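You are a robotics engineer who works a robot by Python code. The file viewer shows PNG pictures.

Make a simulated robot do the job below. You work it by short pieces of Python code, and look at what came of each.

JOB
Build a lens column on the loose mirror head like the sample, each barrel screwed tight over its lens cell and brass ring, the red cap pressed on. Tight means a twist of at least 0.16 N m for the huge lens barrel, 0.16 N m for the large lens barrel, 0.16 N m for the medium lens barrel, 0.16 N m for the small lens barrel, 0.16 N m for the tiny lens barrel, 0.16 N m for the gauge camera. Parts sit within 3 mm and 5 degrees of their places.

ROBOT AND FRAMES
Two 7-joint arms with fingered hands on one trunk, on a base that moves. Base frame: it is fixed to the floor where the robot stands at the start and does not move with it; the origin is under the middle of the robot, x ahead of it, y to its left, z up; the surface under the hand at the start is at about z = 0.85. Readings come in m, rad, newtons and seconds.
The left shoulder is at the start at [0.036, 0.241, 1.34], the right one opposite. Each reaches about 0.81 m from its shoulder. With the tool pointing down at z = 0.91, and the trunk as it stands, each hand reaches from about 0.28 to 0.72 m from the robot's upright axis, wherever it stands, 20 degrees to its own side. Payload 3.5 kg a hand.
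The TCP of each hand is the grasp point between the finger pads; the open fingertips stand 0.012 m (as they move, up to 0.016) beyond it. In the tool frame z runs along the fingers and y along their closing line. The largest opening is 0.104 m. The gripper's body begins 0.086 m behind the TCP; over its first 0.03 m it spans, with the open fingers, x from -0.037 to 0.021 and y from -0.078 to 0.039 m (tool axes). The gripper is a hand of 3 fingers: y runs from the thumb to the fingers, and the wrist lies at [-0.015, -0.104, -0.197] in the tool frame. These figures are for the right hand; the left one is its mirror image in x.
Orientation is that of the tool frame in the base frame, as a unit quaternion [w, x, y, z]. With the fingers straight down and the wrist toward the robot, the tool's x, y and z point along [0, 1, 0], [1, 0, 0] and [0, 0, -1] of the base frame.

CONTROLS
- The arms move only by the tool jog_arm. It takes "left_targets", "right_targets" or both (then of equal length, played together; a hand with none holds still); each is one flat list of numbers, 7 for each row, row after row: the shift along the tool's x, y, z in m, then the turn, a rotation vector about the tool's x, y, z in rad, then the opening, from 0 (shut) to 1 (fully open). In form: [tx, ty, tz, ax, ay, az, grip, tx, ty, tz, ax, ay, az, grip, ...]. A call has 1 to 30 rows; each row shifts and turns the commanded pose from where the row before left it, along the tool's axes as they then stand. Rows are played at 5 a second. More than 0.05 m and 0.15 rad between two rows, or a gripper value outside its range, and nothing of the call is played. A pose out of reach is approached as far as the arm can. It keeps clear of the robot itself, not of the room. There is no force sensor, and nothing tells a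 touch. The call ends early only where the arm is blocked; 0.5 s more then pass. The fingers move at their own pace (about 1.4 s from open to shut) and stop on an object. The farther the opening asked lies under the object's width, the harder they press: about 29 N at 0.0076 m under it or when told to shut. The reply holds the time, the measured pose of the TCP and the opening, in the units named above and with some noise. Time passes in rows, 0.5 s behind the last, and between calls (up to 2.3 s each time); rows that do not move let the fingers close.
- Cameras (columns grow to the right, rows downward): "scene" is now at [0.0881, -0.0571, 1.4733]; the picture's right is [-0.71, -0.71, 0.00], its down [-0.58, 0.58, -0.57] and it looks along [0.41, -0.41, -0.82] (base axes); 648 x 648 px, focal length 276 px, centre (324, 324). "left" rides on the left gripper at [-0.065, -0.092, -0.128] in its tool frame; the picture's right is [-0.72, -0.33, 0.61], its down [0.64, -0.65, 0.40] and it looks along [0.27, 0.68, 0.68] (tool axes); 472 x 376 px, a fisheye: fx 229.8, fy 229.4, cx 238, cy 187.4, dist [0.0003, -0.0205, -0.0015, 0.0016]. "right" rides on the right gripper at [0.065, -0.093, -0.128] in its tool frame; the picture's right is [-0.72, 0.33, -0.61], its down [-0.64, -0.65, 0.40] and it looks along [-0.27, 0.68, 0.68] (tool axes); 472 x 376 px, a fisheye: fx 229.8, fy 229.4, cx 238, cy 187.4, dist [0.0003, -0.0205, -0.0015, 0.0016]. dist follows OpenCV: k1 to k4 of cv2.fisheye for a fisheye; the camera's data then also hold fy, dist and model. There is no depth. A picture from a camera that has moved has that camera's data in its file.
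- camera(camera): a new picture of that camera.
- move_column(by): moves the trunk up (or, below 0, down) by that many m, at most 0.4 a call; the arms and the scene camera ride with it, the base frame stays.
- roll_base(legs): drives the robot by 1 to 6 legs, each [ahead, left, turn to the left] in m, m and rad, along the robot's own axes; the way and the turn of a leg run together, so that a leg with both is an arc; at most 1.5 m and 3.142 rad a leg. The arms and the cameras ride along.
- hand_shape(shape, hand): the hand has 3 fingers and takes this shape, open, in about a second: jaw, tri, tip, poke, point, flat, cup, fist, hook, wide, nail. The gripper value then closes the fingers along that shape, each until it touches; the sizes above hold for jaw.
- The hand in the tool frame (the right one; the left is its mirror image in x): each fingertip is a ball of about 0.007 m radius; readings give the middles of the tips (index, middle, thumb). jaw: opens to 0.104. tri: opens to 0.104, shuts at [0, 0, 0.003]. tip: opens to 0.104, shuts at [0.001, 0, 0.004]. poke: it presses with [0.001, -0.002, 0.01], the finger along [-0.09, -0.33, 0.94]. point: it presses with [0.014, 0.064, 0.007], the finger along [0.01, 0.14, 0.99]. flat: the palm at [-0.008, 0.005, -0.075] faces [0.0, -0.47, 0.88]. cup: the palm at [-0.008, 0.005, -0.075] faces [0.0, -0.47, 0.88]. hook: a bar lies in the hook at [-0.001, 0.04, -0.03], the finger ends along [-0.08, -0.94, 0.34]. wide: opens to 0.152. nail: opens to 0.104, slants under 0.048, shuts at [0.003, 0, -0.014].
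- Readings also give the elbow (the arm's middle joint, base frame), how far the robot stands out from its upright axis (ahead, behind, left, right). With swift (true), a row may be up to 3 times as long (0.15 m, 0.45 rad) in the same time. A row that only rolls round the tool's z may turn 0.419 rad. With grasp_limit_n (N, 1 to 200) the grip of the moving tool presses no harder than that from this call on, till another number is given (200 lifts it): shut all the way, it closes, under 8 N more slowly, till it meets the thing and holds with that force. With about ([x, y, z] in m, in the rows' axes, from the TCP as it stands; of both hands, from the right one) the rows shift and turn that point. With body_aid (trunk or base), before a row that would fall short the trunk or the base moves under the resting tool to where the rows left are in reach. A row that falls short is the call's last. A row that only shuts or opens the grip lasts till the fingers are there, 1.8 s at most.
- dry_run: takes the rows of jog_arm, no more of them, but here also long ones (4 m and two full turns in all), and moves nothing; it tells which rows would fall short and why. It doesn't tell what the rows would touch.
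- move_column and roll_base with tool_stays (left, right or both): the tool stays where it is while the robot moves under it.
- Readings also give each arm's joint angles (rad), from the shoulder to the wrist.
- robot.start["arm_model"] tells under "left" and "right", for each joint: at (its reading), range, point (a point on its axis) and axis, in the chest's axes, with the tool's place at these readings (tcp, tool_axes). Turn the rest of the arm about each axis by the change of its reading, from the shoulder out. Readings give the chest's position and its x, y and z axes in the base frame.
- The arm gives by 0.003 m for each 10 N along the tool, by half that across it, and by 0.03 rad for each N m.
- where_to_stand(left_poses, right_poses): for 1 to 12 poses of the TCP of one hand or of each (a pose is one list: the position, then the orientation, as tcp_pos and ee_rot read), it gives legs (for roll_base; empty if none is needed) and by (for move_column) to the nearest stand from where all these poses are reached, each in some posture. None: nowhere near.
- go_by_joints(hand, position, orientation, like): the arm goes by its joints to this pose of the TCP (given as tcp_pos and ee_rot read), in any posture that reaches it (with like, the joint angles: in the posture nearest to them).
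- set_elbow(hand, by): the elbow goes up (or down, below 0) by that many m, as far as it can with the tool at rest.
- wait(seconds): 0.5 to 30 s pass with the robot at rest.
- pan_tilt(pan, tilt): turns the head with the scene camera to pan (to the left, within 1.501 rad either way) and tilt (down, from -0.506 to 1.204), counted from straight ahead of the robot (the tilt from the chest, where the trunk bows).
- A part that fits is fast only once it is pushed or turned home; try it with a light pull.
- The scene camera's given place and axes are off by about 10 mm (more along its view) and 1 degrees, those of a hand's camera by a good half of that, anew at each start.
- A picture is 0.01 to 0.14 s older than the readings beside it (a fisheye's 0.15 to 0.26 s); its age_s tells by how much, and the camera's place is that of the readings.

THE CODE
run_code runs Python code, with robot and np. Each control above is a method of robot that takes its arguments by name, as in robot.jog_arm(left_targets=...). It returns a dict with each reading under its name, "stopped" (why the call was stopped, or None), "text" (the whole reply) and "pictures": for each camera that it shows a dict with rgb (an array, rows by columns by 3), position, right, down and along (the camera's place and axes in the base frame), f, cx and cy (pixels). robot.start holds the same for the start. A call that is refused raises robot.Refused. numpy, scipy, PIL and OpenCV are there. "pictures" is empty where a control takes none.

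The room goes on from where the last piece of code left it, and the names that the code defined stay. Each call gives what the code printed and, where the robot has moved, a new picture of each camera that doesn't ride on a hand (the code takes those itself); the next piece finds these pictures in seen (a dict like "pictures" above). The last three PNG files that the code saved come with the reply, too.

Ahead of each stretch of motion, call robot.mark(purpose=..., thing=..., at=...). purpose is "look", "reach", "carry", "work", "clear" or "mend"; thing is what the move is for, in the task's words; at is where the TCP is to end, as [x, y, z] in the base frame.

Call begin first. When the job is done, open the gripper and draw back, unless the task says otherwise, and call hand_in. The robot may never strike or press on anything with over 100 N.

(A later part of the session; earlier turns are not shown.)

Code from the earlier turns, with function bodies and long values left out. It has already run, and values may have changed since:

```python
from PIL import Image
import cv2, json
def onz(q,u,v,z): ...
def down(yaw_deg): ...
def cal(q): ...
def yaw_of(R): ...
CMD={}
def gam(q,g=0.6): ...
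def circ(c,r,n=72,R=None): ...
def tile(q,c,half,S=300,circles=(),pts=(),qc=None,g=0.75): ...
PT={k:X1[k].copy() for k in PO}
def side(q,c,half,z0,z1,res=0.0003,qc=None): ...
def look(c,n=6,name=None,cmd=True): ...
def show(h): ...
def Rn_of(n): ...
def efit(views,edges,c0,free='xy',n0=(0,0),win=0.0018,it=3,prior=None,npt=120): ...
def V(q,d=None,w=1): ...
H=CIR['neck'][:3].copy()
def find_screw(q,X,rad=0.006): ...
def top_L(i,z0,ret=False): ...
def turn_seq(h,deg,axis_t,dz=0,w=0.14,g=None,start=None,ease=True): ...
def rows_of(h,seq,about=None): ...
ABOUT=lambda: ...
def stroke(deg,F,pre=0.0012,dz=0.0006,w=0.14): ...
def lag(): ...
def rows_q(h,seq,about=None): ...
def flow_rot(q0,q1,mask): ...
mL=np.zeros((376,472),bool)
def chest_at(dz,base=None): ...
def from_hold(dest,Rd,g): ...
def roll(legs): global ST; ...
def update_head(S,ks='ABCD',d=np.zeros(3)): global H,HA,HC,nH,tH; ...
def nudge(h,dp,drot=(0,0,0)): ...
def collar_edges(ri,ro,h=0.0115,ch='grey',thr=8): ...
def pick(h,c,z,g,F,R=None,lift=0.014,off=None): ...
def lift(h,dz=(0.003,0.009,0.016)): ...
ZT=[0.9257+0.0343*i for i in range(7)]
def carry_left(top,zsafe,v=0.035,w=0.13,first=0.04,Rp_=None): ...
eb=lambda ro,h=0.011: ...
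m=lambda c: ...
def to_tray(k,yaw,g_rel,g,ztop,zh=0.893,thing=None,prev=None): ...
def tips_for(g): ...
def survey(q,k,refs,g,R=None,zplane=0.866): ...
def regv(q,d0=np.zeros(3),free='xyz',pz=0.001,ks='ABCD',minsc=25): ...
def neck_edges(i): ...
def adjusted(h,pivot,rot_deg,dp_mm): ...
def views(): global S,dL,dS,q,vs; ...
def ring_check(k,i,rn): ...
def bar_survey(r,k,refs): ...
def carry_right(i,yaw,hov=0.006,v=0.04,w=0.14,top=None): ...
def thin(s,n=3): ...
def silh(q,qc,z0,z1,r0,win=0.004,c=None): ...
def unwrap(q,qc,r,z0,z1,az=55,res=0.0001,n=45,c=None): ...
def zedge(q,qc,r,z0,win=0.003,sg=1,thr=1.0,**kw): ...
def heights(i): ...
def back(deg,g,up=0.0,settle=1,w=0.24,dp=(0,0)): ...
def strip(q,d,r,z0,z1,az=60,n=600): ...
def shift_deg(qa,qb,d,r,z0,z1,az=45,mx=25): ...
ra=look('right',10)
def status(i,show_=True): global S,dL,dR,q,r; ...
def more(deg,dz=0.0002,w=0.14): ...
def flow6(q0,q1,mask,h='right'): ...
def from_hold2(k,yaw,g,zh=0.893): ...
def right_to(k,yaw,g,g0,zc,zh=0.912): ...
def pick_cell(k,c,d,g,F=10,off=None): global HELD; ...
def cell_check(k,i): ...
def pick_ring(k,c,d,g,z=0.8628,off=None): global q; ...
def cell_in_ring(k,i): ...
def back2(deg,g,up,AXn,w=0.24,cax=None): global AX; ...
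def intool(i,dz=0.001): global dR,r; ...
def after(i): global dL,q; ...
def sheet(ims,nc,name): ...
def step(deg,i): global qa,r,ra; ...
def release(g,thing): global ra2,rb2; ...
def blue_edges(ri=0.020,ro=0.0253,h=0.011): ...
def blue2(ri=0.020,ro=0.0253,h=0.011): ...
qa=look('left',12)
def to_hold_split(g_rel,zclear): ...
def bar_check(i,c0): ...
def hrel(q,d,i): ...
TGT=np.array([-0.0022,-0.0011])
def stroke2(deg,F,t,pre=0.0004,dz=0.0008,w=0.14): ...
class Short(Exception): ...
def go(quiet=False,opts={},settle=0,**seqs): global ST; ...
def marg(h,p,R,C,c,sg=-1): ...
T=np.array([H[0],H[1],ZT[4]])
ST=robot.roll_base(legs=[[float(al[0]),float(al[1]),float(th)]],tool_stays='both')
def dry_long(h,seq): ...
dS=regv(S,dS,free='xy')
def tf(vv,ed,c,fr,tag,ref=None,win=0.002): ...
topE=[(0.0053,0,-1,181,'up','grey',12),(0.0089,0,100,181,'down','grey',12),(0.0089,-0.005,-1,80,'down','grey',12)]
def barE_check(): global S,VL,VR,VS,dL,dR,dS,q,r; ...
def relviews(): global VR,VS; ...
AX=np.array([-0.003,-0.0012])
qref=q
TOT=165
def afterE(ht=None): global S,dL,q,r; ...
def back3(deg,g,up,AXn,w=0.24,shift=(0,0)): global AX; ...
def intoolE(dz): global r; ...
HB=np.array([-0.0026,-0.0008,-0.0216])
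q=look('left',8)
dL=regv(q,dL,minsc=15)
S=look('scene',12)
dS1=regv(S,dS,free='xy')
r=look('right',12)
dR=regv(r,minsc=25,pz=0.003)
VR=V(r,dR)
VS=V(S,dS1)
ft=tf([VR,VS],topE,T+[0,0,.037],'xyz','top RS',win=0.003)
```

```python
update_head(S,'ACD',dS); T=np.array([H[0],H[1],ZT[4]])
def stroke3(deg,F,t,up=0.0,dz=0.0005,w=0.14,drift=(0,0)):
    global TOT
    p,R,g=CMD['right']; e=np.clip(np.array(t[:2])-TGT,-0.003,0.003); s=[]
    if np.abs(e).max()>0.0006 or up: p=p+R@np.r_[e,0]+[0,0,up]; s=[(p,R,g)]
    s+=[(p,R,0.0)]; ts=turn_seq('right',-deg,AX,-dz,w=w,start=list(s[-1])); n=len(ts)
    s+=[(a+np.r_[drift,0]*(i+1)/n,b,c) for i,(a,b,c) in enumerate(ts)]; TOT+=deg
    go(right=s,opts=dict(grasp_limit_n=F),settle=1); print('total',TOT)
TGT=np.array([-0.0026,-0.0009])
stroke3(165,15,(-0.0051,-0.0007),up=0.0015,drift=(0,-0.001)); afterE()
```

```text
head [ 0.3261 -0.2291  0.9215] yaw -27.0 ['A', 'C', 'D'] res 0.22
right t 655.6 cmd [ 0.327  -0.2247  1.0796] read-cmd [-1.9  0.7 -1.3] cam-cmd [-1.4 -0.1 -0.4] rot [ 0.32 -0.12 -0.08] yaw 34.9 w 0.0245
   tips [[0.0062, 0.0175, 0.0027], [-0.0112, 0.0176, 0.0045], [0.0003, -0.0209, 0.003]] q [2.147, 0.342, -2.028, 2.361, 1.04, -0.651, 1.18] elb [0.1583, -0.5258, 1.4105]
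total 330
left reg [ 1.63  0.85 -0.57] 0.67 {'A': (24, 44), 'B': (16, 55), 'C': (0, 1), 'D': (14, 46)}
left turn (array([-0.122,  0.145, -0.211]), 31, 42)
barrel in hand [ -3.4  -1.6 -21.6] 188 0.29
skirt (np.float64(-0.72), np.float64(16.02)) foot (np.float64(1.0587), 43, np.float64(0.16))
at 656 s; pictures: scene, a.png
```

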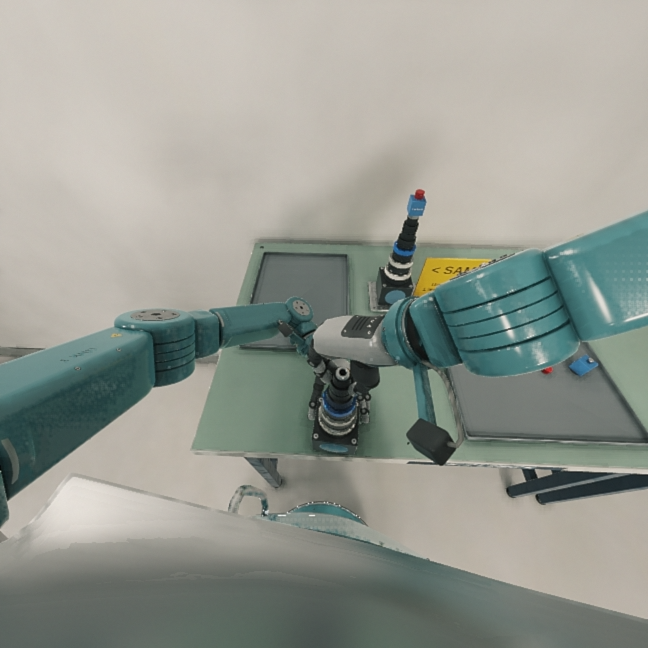

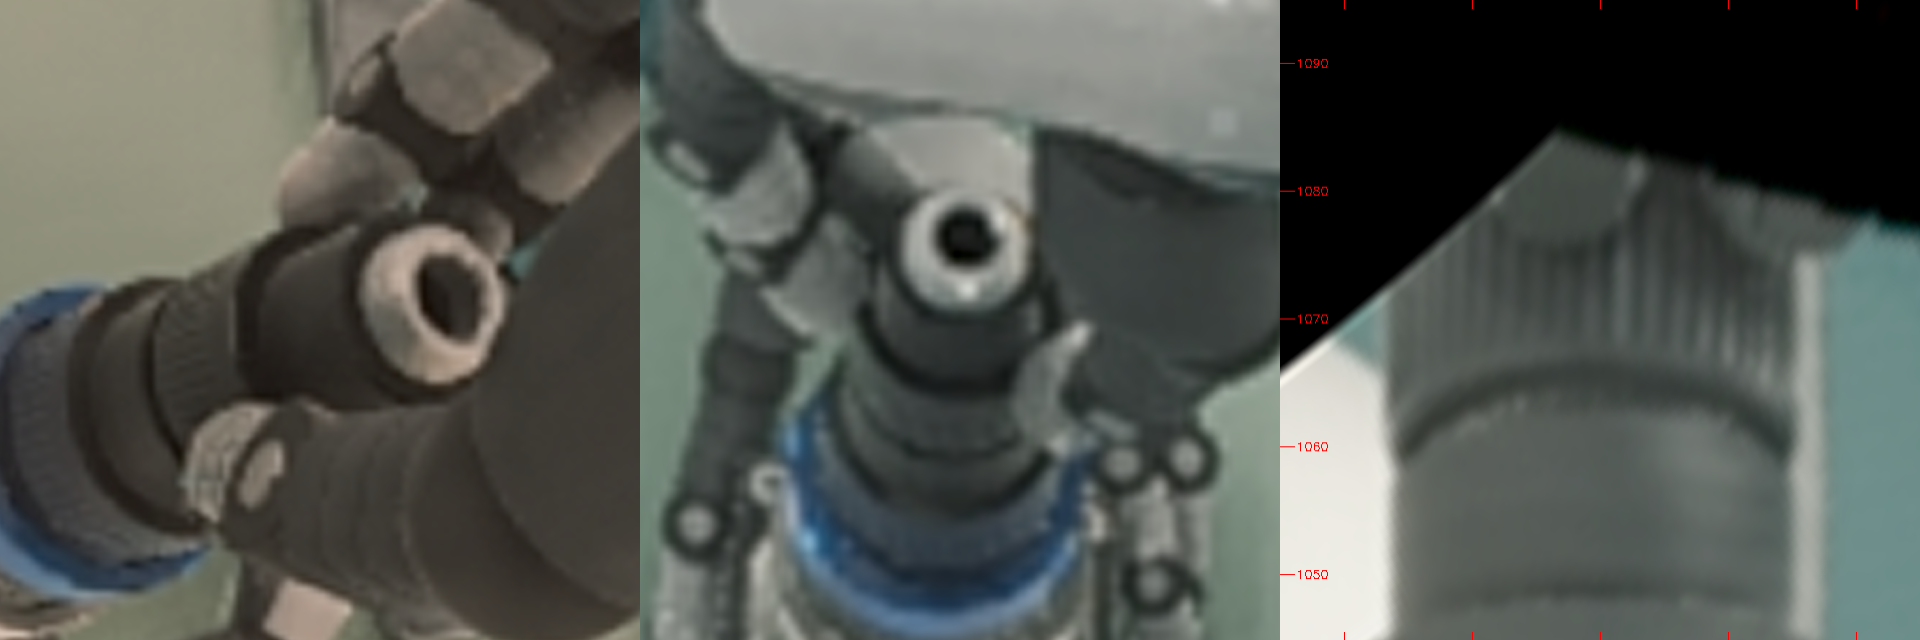

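```python
def cyc(deg=165,F=15,back=165,drift=(0,-0.001)):
    back3(back,0.44,0.0,(-0.0026,-0.0008),shift=(-drift[0],-drift[1])); t=intoolE(0.0216)
    if not (abs(t[0]+0.003)<0.004 and abs(t[1]+0.001)<0.004): print('odd'); return False
    stroke3(deg,F,t-np.array([-0.0006,-0.0005,0]),drift=drift); afterE(); return True
cyc()
```

```text
in tool [ -3.   -1.5 -21.6] 167 0.33 cmd axis-H [1.7 2.8]
right t 667.0 cmd [ 0.327  -0.2248  1.0791] read-cmd [-2.3  0.6 -1.4] cam-cmd [-2.6 -0.9 -1.3] rot [ 0.21 -0.11 -0.15] yaw 34.9 w 0.0254
   tips [[0.0063, 0.0182, 0.0032], [-0.0101, 0.0192, 0.0042], [-0.0009, -0.0217, 0.0026]] q [2.122, 0.349, -2.016, 2.36, 1.035, -0.67, 1.169] elb [0.1623, -0.5277, 1.4027]
total 495
left reg [ 1.22  0.96 -0.82] 0.85 {'A': (24, 41), 'B': (17, 49), 'C': (0, 1), 'D': (16, 38)}
left turn (array([ 0.094,  0.082, -0.262]), 27, 42)
barrel in hand [ -3.3  -0.9 -21.6] 194 0.28
skirt (np.float64(-0.4), np.float64(16.2)) foot (np.float64(1.0588644444444446), 45, np.float64(0.09))
at 667 s; pictures: scene, a.png
```

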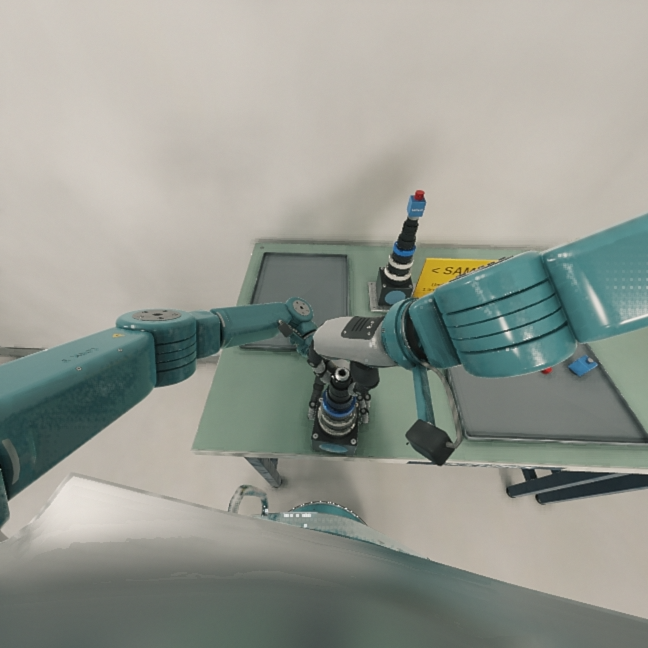

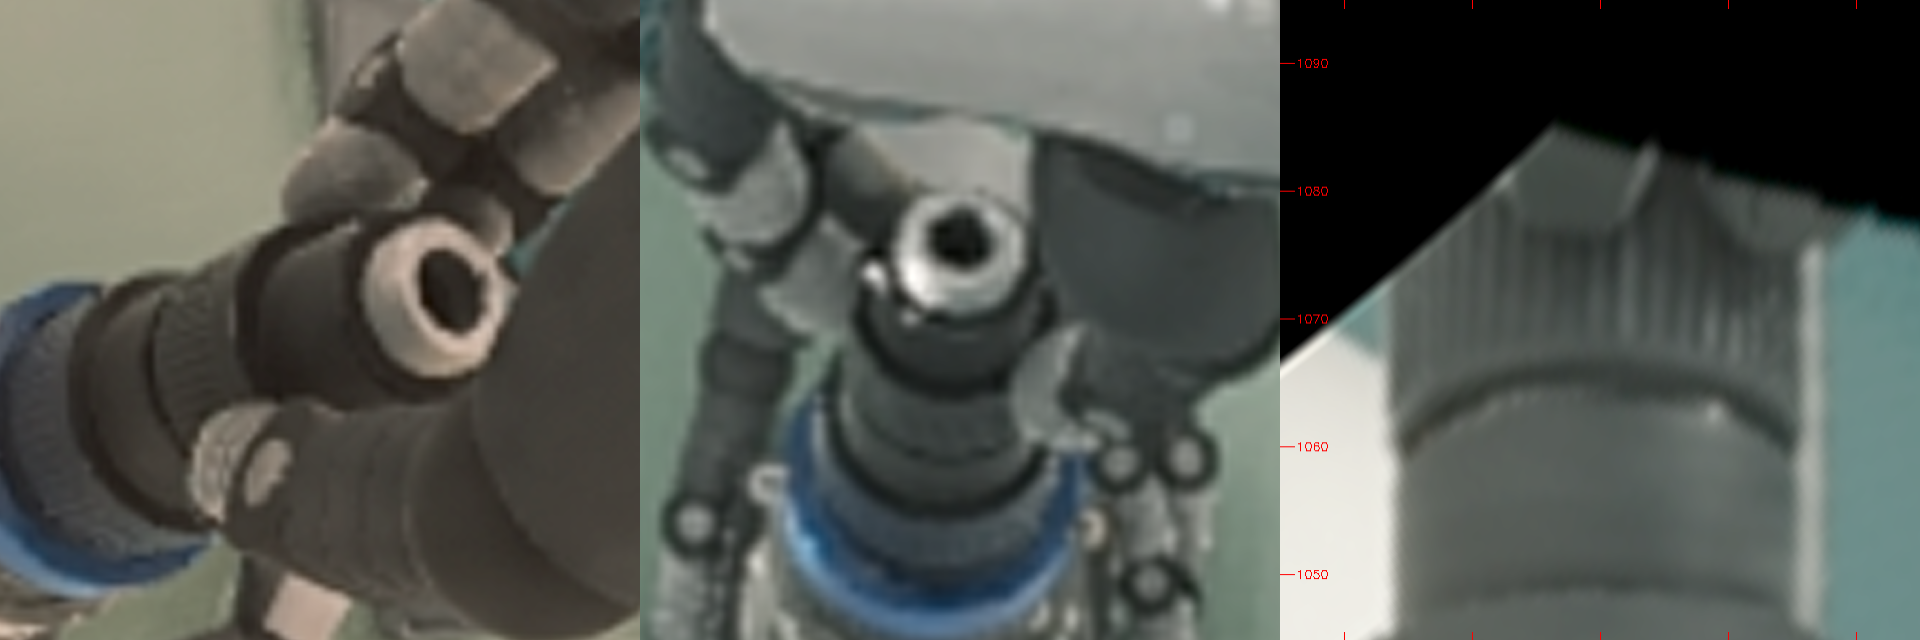

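```python
update_head(S,'ACD',dS); T=np.array([H[0],H[1],ZT[4]])
cyc(); update_head(S,'ACD',dS); T=np.array([H[0],H[1],ZT[4]]); show('left')
```

```text
head [ 0.3251 -0.2271  0.9215] yaw -27.7 ['A', 'C', 'D'] res 0.22
in tool [ -4.5  -0.2 -21.6] 166 0.22 cmd axis-H [2.8 0.7]
right t 678.0 cmd [ 0.3254 -0.224   1.0786] read-cmd [-0.9  1.1 -2.2] cam-cmd [-0.1  0.6 -1.7] rot [ 0.32 -0.44 -0.03] yaw 35.0 w 0.0232
   tips [[0.006, 0.0155, 0.0034], [-0.011, 0.0168, 0.0031], [0.001, -0.0226, 0.0027]] q [2.103, 0.358, -1.993, 2.368, 1.03, -0.695, 1.166] elb [0.1598, -0.5329, 1.3968]
total 660
left reg [ 1.7  -0.2  -0.63] 0.75 {'A': (24, 40), 'B': (16, 52), 'C': (0, 1), 'D': (16, 39)}
left turn (array([-0.062,  0.108, -0.057]), 30, 42)
barrel in hand [ -4.1  -2.2 -21.6] 170 0.25
skirt (np.float64(-0.6), np.float64(15.9)) foot (np.float64(1.057409523809524), 42, np.float64(0.14))
head [ 0.3244 -0.2273  0.9215] yaw -27.9 ['A', 'C', 'D'] res 0.2
left t 678.0 cmd [ 0.3432 -0.236   0.888 ] read-cmd [ 0.1 -1.1  1.3] cam-cmd [ 0.7 -0.8  1.5] rot [-0.2   0.    0.53] yaw -113.7 w 0.0944
   tips [[-0.0049, 0.054, 0.0039], [0.0109, 0.0462, 0.0061], [-0.0003, -0.0481, 0.0043]] q [0.995, 0.236, -1.546, 0.806, 2.436, -1.487, -0.761] elb [0.4516, -0.0027, 1.0977]
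at 678 s; pictures: scene, a.png
```

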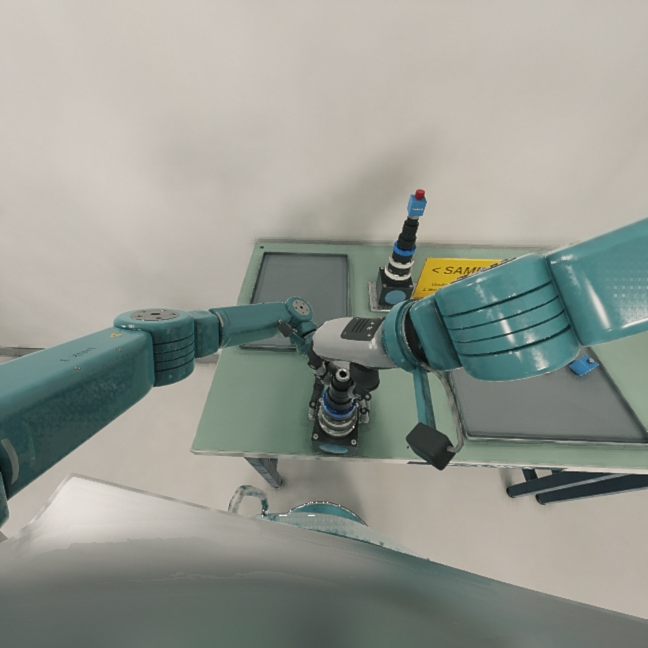

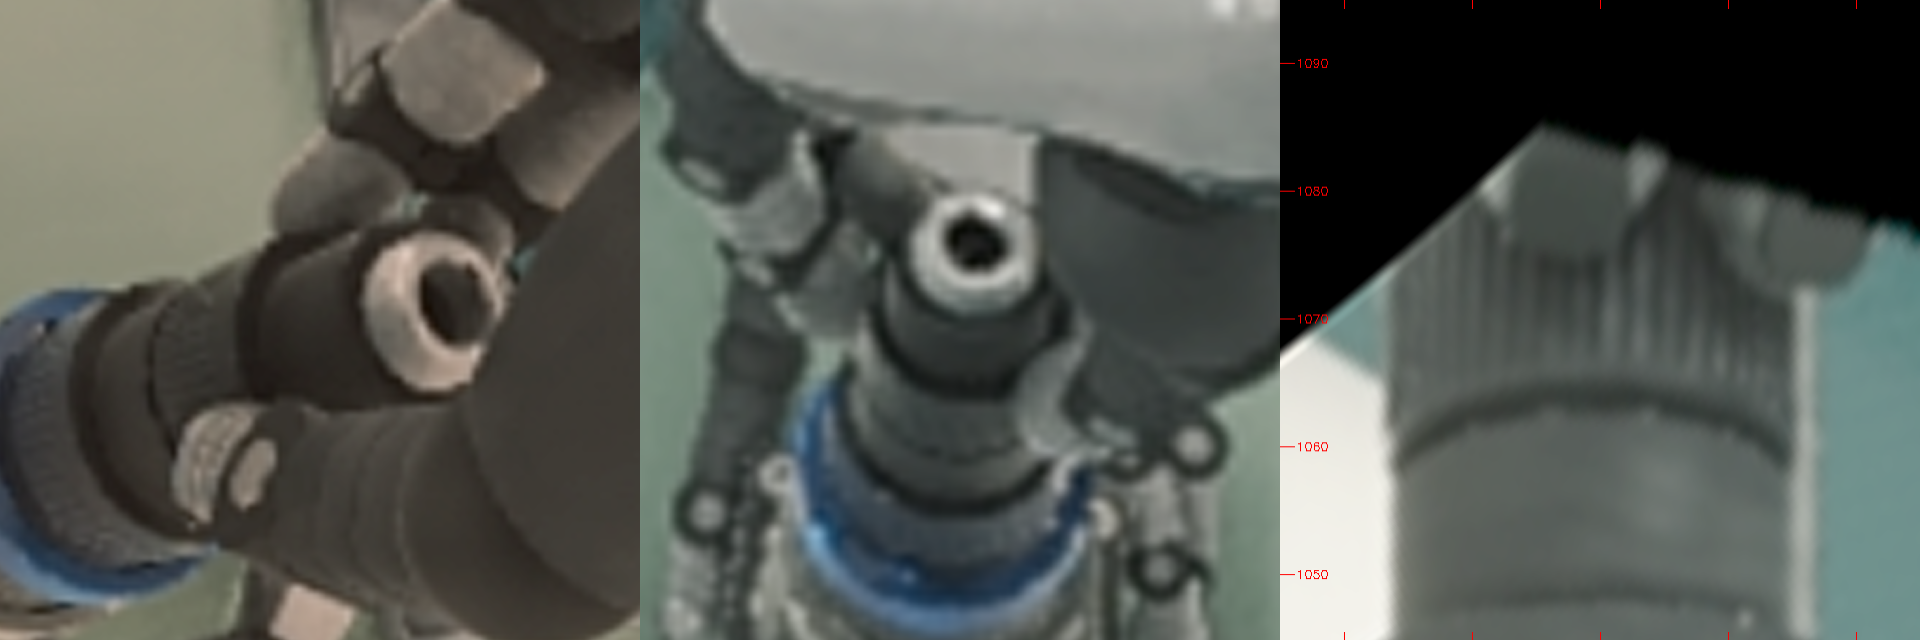

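```python
if cyc():
    update_head(S,'ACD',dS); T=np.array([H[0],H[1],ZT[4]])
    fl=flow_rot(qref,q,mL)
    if abs(fl[0][2])<0.45 and cyc():
        update_head(S,'ACD',dS); T=np.array([H[0],H[1],ZT[4]]); show('left')
```

```text
in tool [ -2.8  -1.8 -21.6] 170 0.27 cmd axis-H [1.9 1.7]
right t 688.4 cmd [ 0.3255 -0.2241  1.0781] read-cmd [-1.9  0.1 -1.9] cam-cmd [-1.4 -0.8 -1.7] rot [ 0.05 -0.21 -0.27] yaw 34.7 w 0.0242
   tips [[0.0074, 0.0159, 0.0047], [-0.0118, 0.0181, 0.003], [0.0001, -0.0212, 0.004]] q [2.108, 0.353, -1.998, 2.368, 1.035, -0.693, 1.169] elb [0.1593, -0.5296, 1.3979]
total 825
left reg [ 2.61 -0.19 -0.34] 0.68 {'A': (24, 57), 'B': (17, 49), 'C': (0, 1), 'D': (16, 52)}
left turn (array([-0.017,  0.052, -0.299]), 22, 42)
barrel in hand [ -4.7  -1.2 -21.6] 199 0.31
skirt (np.float64(-0.65), np.float64(15.9)) foot (np.float64(1.0571300000000001), 10, np.float64(0.06))
head [ 0.3241 -0.2271  0.9215] yaw -27.9 ['A', 'C', 'D'] res 0.21
in tool [ -3.7  -0.6 -21.6] 169 0.24 cmd axis-H [2.2 1.4]
right t 699.2 cmd [ 0.3245 -0.2239  1.0776] read-cmd [-1.7  1.   0.3] cam-cmd [-1.3 -0.6  0.2] rot [ 0.04 -0.31 -0.01] yaw 35.0 w 0.0235
   tips [[0.0059, 0.0162, 0.0036], [-0.0104, 0.0187, 0.0029], [0.0009, -0.0209, 0.0026]] q [2.11, 0.349, -2.009, 2.37, 1.018, -0.686, 1.182] elb [0.1589, -0.5309, 1.4041]
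total 990
left reg [ 2.43 -0.43 -0.44] 0.72 {'A': (24, 42), 'B': (17, 50), 'C': (0, 1), 'D': (17, 52)}
left turn (array([ 0.039,  0.094, -0.289]), 24, 42)
barrel in hand [ -4.9  -1.  -21.6] 184 0.27
skirt (np.float64(-0.7), np.float64(16.05)) foot (np.float64(1.0572428571428572), 7, np.float64(0.05))
head [ 0.3237 -0.2269  0.9215] yaw -28.1 ['A', 'C', 'D'] res 0.24
left t 699.2 cmd [ 0.3432 -0.236   0.888 ] read-cmd [-0.3  0.4  1.7] cam-cmd [-0.9 -0.4 -0.3] rot [-0.15 -0.05  0.36] yaw -113.9 w 0.0905
   tips [[-0.0062, 0.0488, 0.004], [0.0117, 0.0456, 0.0066], [-0.0002, -0.0455, 0.0046]] q [0.995, 0.23, -1.552, 0.796, 2.438, -1.491, -0.766] elb [0.4542, -0.0048, 1.0965]
at 699 s; pictures: scene, a.png
```

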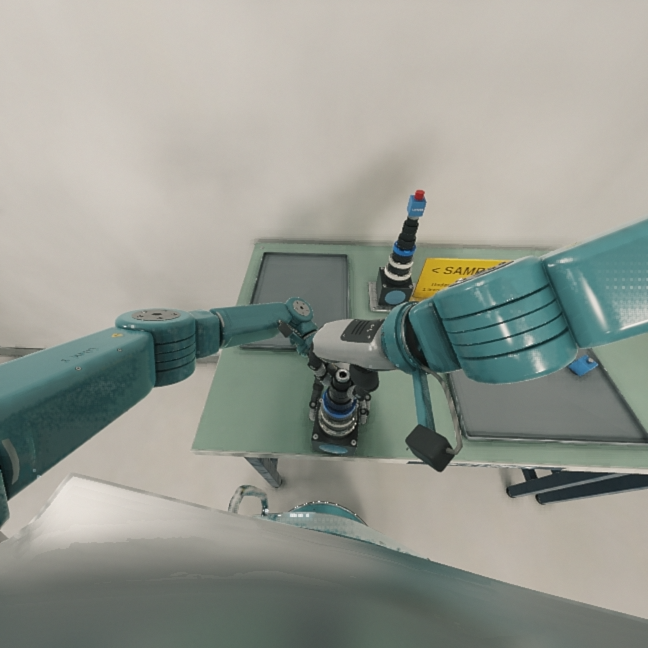

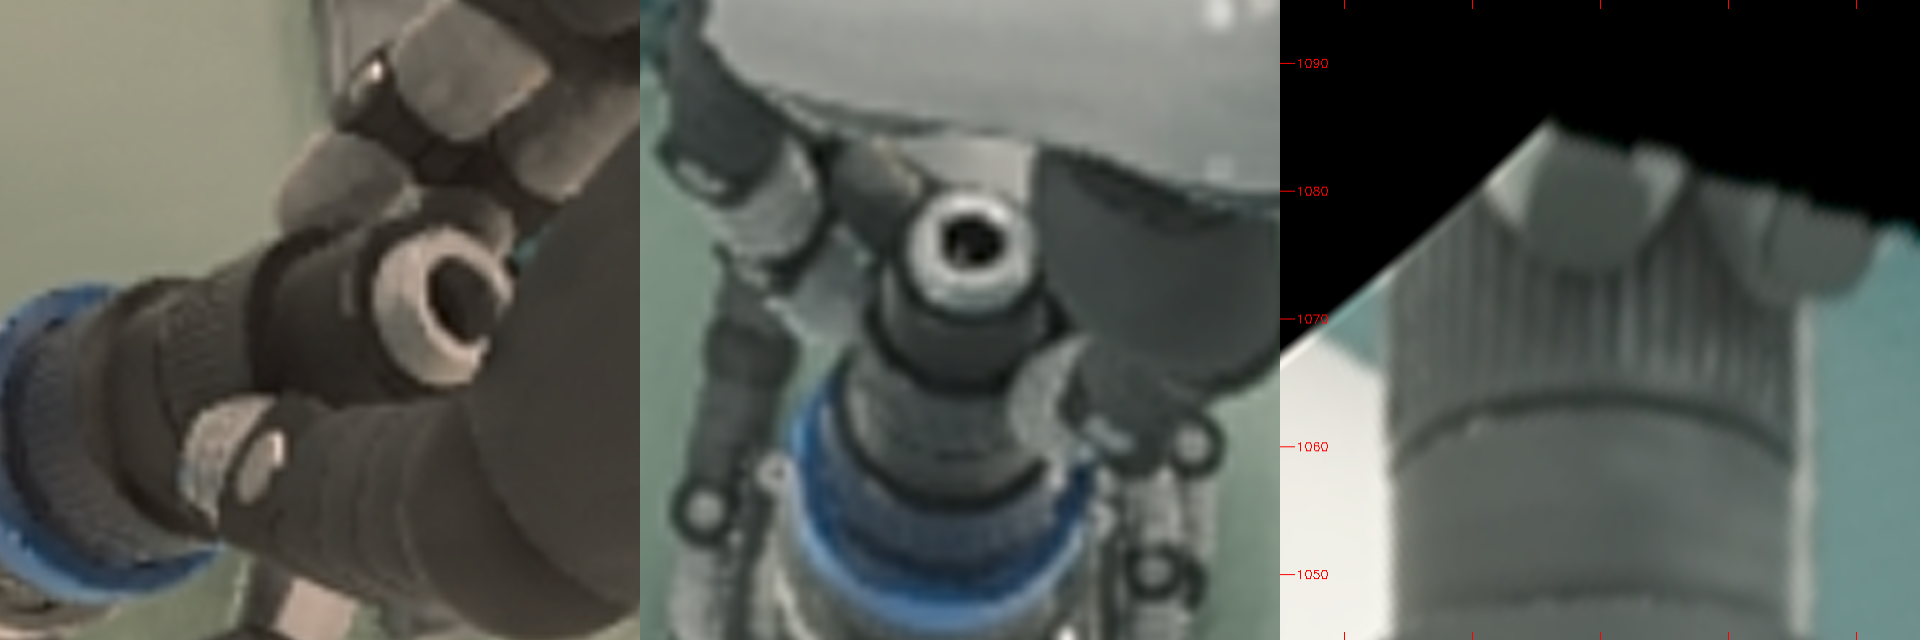

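```python
back3(140,0.44,0.0,(-0.0030,-0.0008),shift=(0,0.001)); t=intoolE(0.0216)
qref=look('left',10)
TGT=np.array([-0.003,-0.0009]); stroke3(68,22,t-np.array([-0.0006,-0.0005,0]),dz=0.0002,drift=(0,-0.0004)); afterE()
```

```text
in tool [ -4.9  -1.5 -21.6] 160 0.26 cmd axis-H [1.7 1.4]
right t 706.9 cmd [ 0.3225 -0.2248  1.0774] read-cmd [-1.4 -1.6 -1.5] cam-cmd [-1.2 -2.  -0.9] rot [ 0.2  -0.16 -0.18] yaw 106.8 w 0.0216
   tips [[0.0067, 0.0149, 0.0041], [-0.0107, 0.0185, 0.0039], [-0.0001, -0.0215, 0.0027]] q [1.778, 0.319, -1.731, 1.869, 2.227, -1.051, -1.082] elb [0.1869, -0.5377, 1.3124]
total 1058
left reg [ 3.75 -0.41 -0.21] 0.48 {'A': (24, 42), 'B': (17, 49), 'C': (0, 1), 'D': (17, 46)}
left turn (array([-0.003,  0.022,  0.096]), 42, 49)
barrel in hand [ -5.8  -1.6 -21.6] 165 0.35
skirt (np.float64(-0.3), np.float64(16.75)) foot (nan, 0, 0)
at 707 s; pictures: scene, a.png
```

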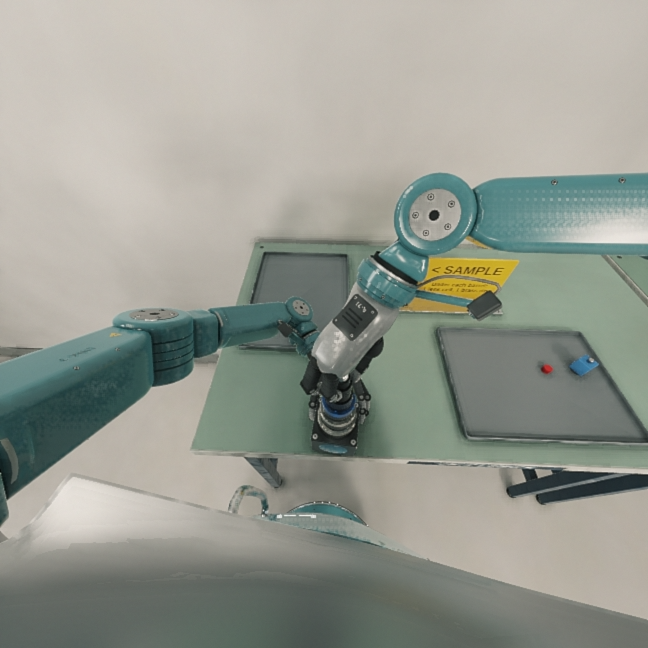

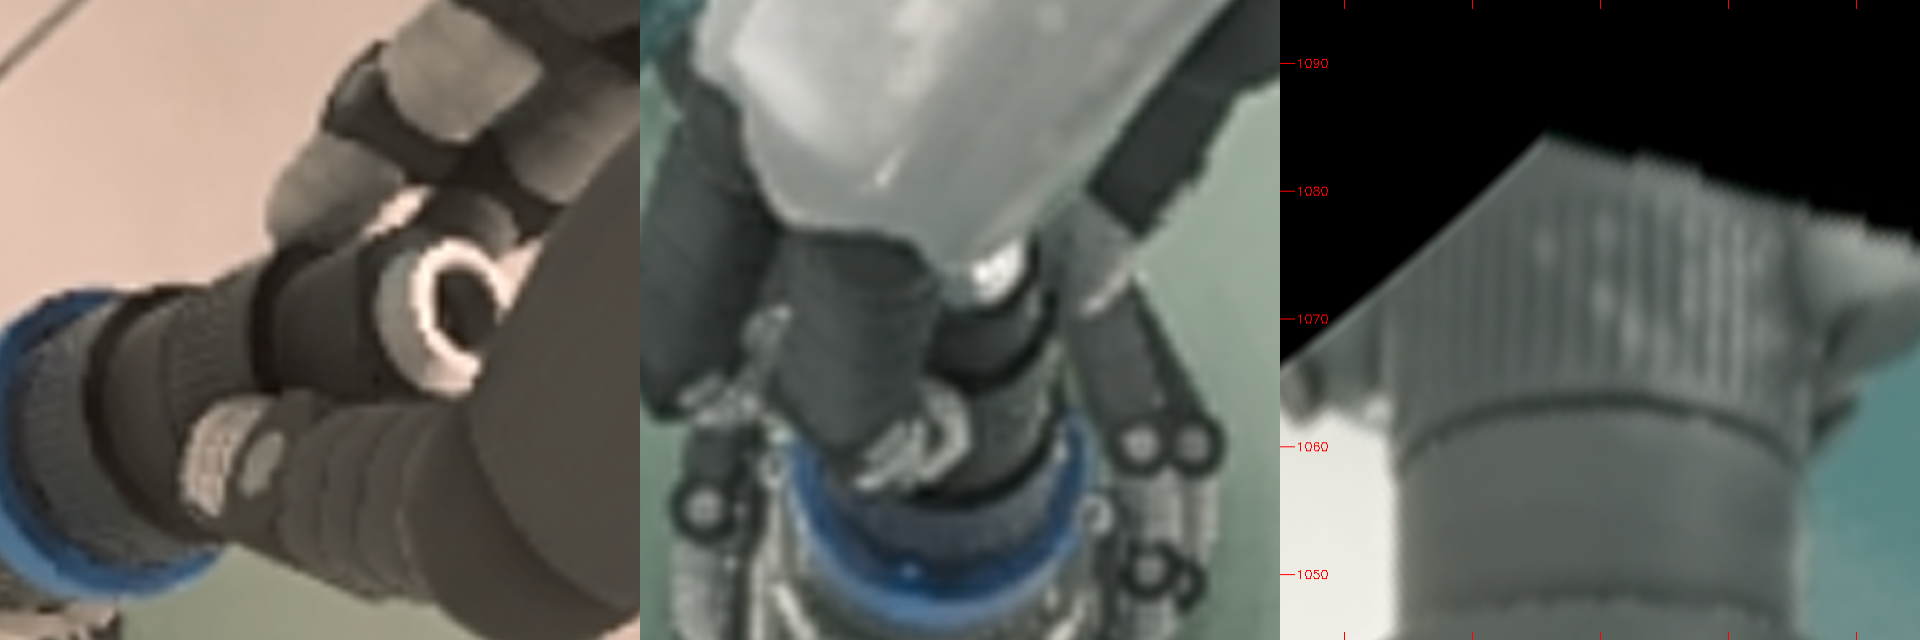

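```python
AX=np.array([-0.004,-0.0012])
def stepE(deg,w=0.08):
    global TOT,ra,qa
    ra=look('right',8); qa=look('left',8)
    more(deg,0.0,w=w); TOT+=deg; print('total',TOT); afterE()
stepE(18)
```

```text
right t 708.4 cmd [ 0.3226 -0.2235  1.0774] read-cmd [-2.8 -1.7 -0.6] cam-cmd [-2.5 -1.   0.1] rot [ 0.2  -0.03 -0.1 ] yaw 88.9 w 0.0213
   tips [[0.0067, 0.0149, 0.0041], [-0.0107, 0.0185, 0.0039], [-0.0001, -0.0215, 0.0027]] q [1.859, 0.389, -1.819, 2.009, 2.115, -0.806, -0.74] elb [0.1703, -0.5477, 1.3326]
total 1076
left reg [ 3.53 -0.54 -0.47] 0.42 {'A': (24, 41), 'B': (16, 54), 'C': (0, 1), 'D': (16, 45)}
left turn (array([0.035, 0.046, 0.161]), 37, 49)
barrel in hand [ -5.8  -1.7 -21.6] 157 0.29
skirt (np.float64(-0.45), np.float64(16.8)) foot (np.float64(1.0571357142857143), 14, np.float64(0.06))
at 708 s; pictures: scene, a.png
```

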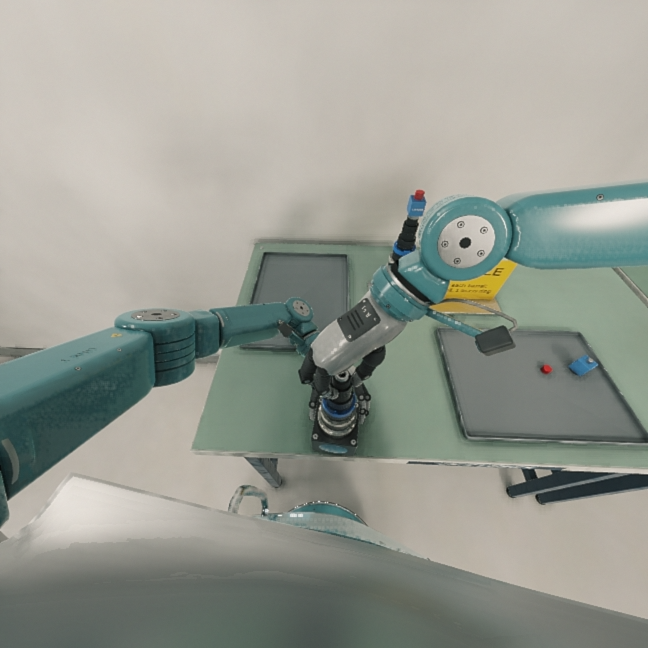

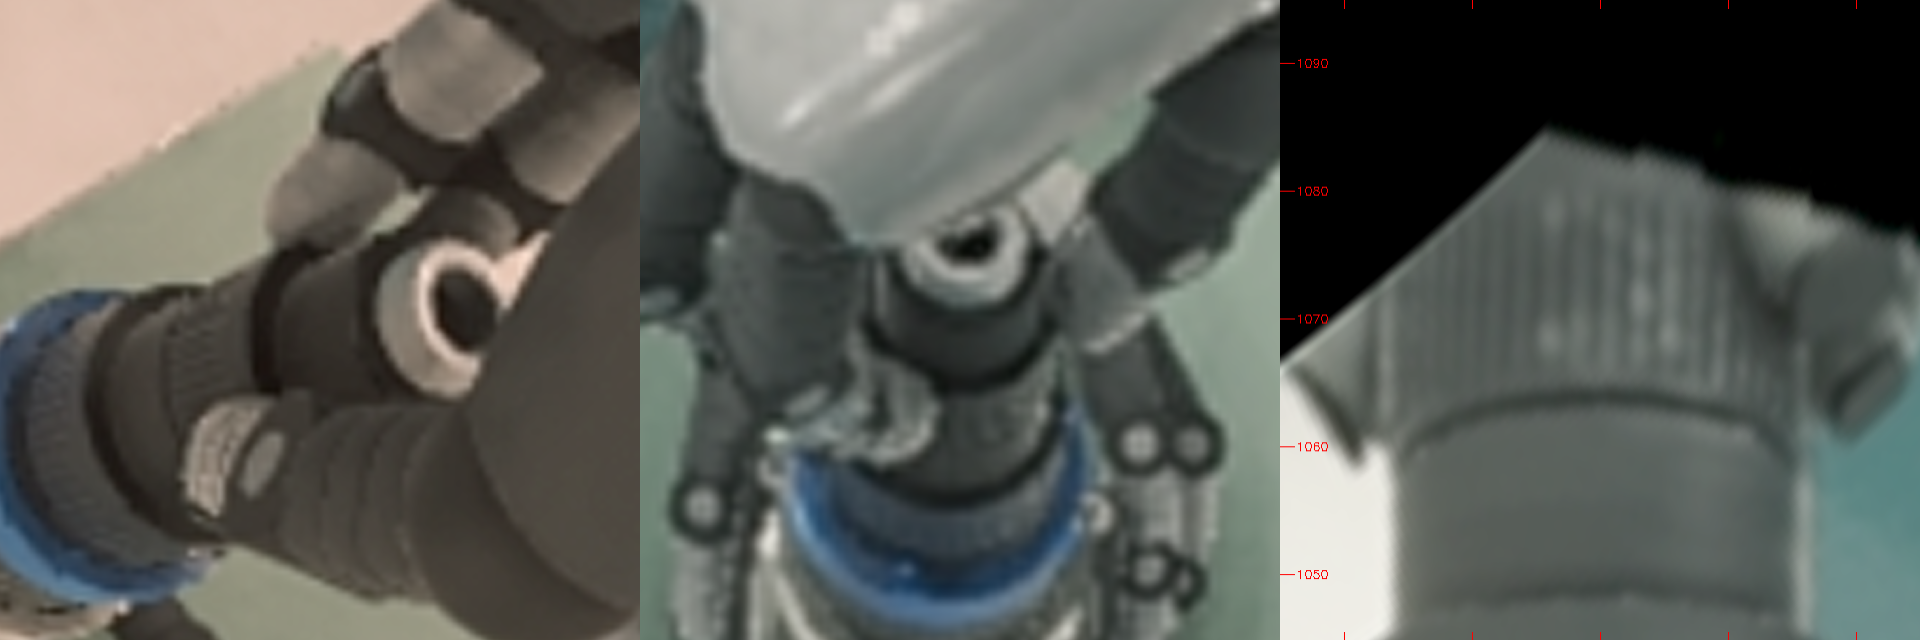

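```python
stepE(14)
```

```text
right t 709.9 cmd [ 0.323  -0.2225  1.0774] read-cmd [-1.9 -1.  -0.9] cam-cmd [-1.2 -2.4 -0.7] rot [ 0.18 -0.29 -0.22] yaw 74.8 w 0.0213
   tips [[0.0067, 0.0149, 0.0041], [-0.0107, 0.0185, 0.0039], [-0.0001, -0.0215, 0.0027]] q [1.965, 0.41, -1.923, 2.122, 1.948, -0.607, -0.374] elb [0.1592, -0.5494, 1.361]
total 1090
left reg [ 3.58 -0.52 -0.55] 0.47 {'A': (24, 44), 'B': (16, 45), 'C': (0, 1), 'D': (17, 52)}
left turn (array([ 0.028, -0.006,  0.173]), 37, 49)
barrel in hand [ -6.1  -1.6 -21.6] 166 0.25
skirt (np.float64(-0.17), np.float64(16.17)) foot (np.float64(1.0572000000000001), 19, np.float64(0.14))
at 710 s; pictures: scene, a.png
```

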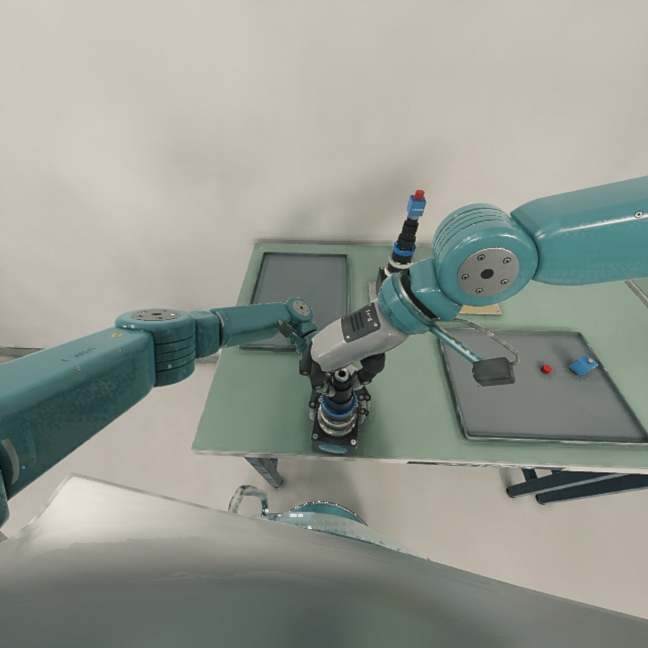

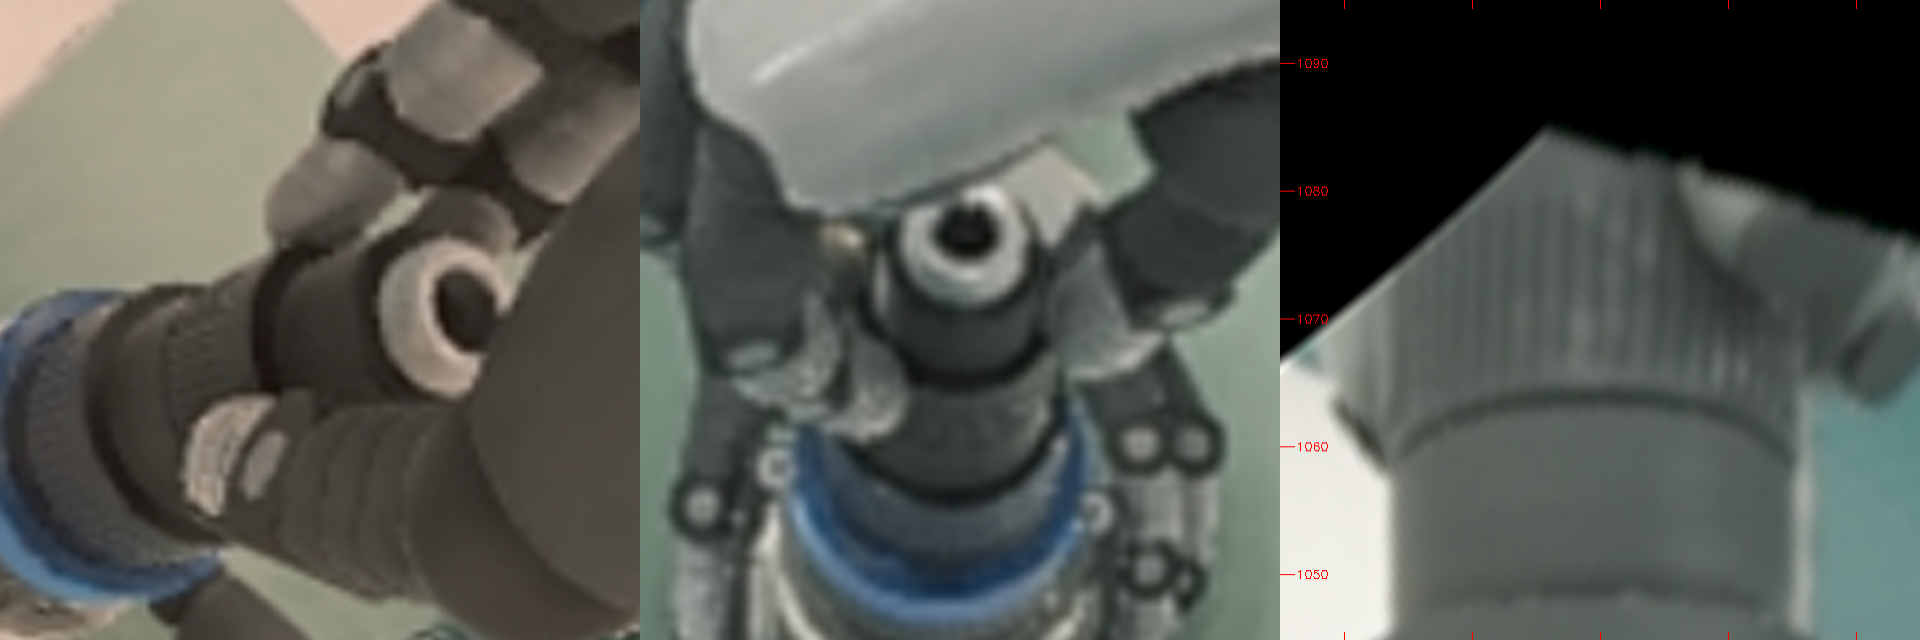

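```python
stepE(15)
```

```text
right t 711.4 cmd [ 0.3237 -0.2217  1.0774] read-cmd [-2.4 -1.2 -2. ] cam-cmd [-1.9 -1.2 -0.1] rot [ 0.36 -0.31  0.24] yaw 60.2 w 0.0211
   tips [[0.0056, 0.0149, 0.0037], [-0.0105, 0.0196, 0.0046], [-0.0015, -0.0215, 0.0022]] q [2.18, 0.342, -2.119, 2.229, 1.667, -0.356, 0.185] elb [0.1532, -0.5273, 1.4149]
total 1105
left reg [ 3.77 -0.53 -0.53] 0.51 {'A': (24, 44), 'B': (17, 45), 'C': (0, 1), 'D': (17, 46)}
left turn (array([ 0.043, -0.011,  0.054]), 40, 49)
barrel in hand [ -7.   -1.4 -21.6] 172 0.25
skirt (np.float64(-0.75), np.float64(16.2)) foot (np.float64(1.057244), 25, np.float64(0.11))
at 711 s; pictures: scene, a.png
```

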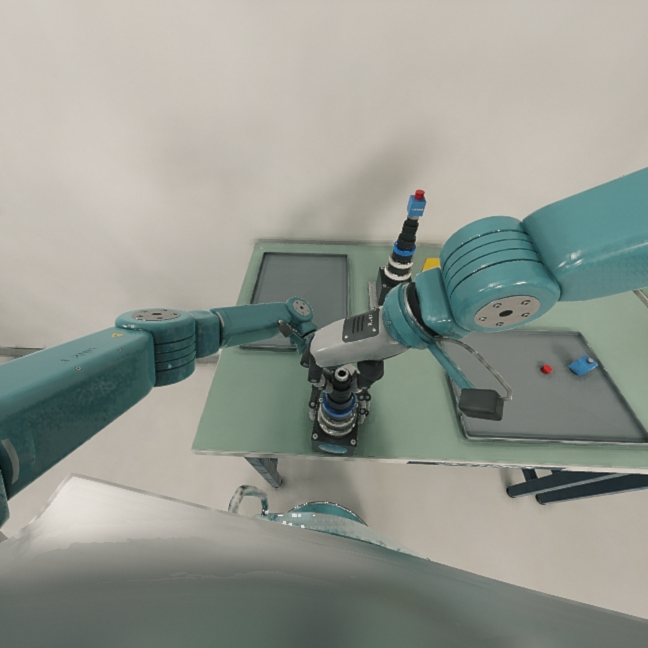

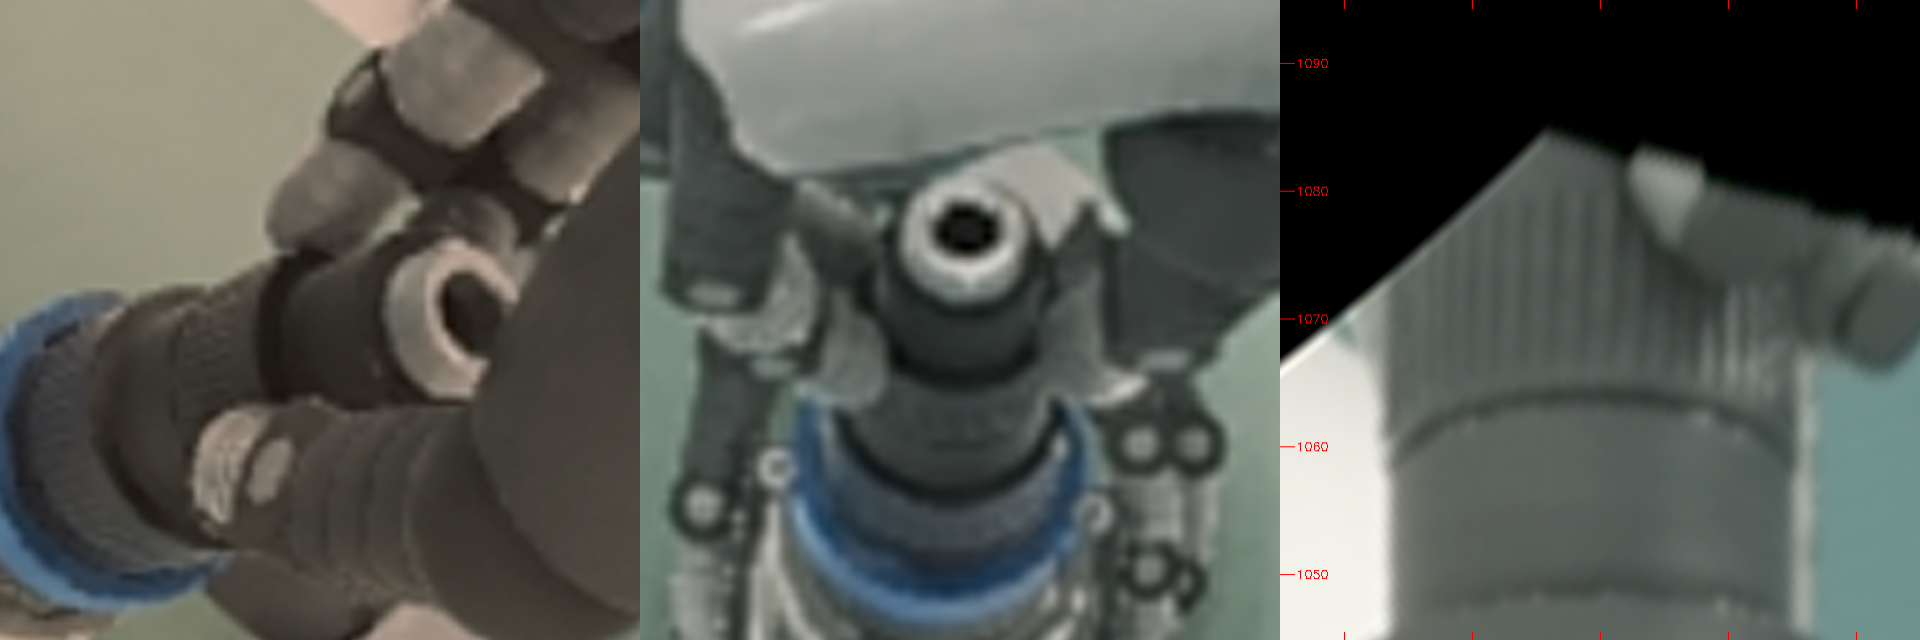

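```python
AX=np.array([-0.005,-0.0012]); stepE(7,w=0.06)
```

```text
right t 712.7 cmd [ 0.3242 -0.2213  1.0774] read-cmd [-2.  -0.5 -0.5] cam-cmd [-1.  -1.9 -0.3] rot [ 0.58 -0.22  0.11] yaw 53.1 w 0.0213
   tips [[0.0059, 0.0148, 0.0036], [-0.0105, 0.0196, 0.0046], [-0.0015, -0.0215, 0.0022]] q [2.238, 0.311, -2.159, 2.272, 1.381, -0.328, 0.602] elb [0.1514, -0.514, 1.4318]
total 1112
left reg [ 3.99 -0.38 -0.46] 0.6 {'A': (24, 50), 'B': (18, 49), 'C': (0, 1), 'D': (18, 47)}
left turn (array([ 0.083, -0.023, -0.022]), 41, 49)
barrel in hand [ -7.1  -1.4 -21.6] 167 0.27
skirt (np.float64(-0.68), np.float64(16.12)) foot (np.float64(1.0572750000000002), 4, np.float64(0.11))
at 713 s; pictures: scene, a.png
```

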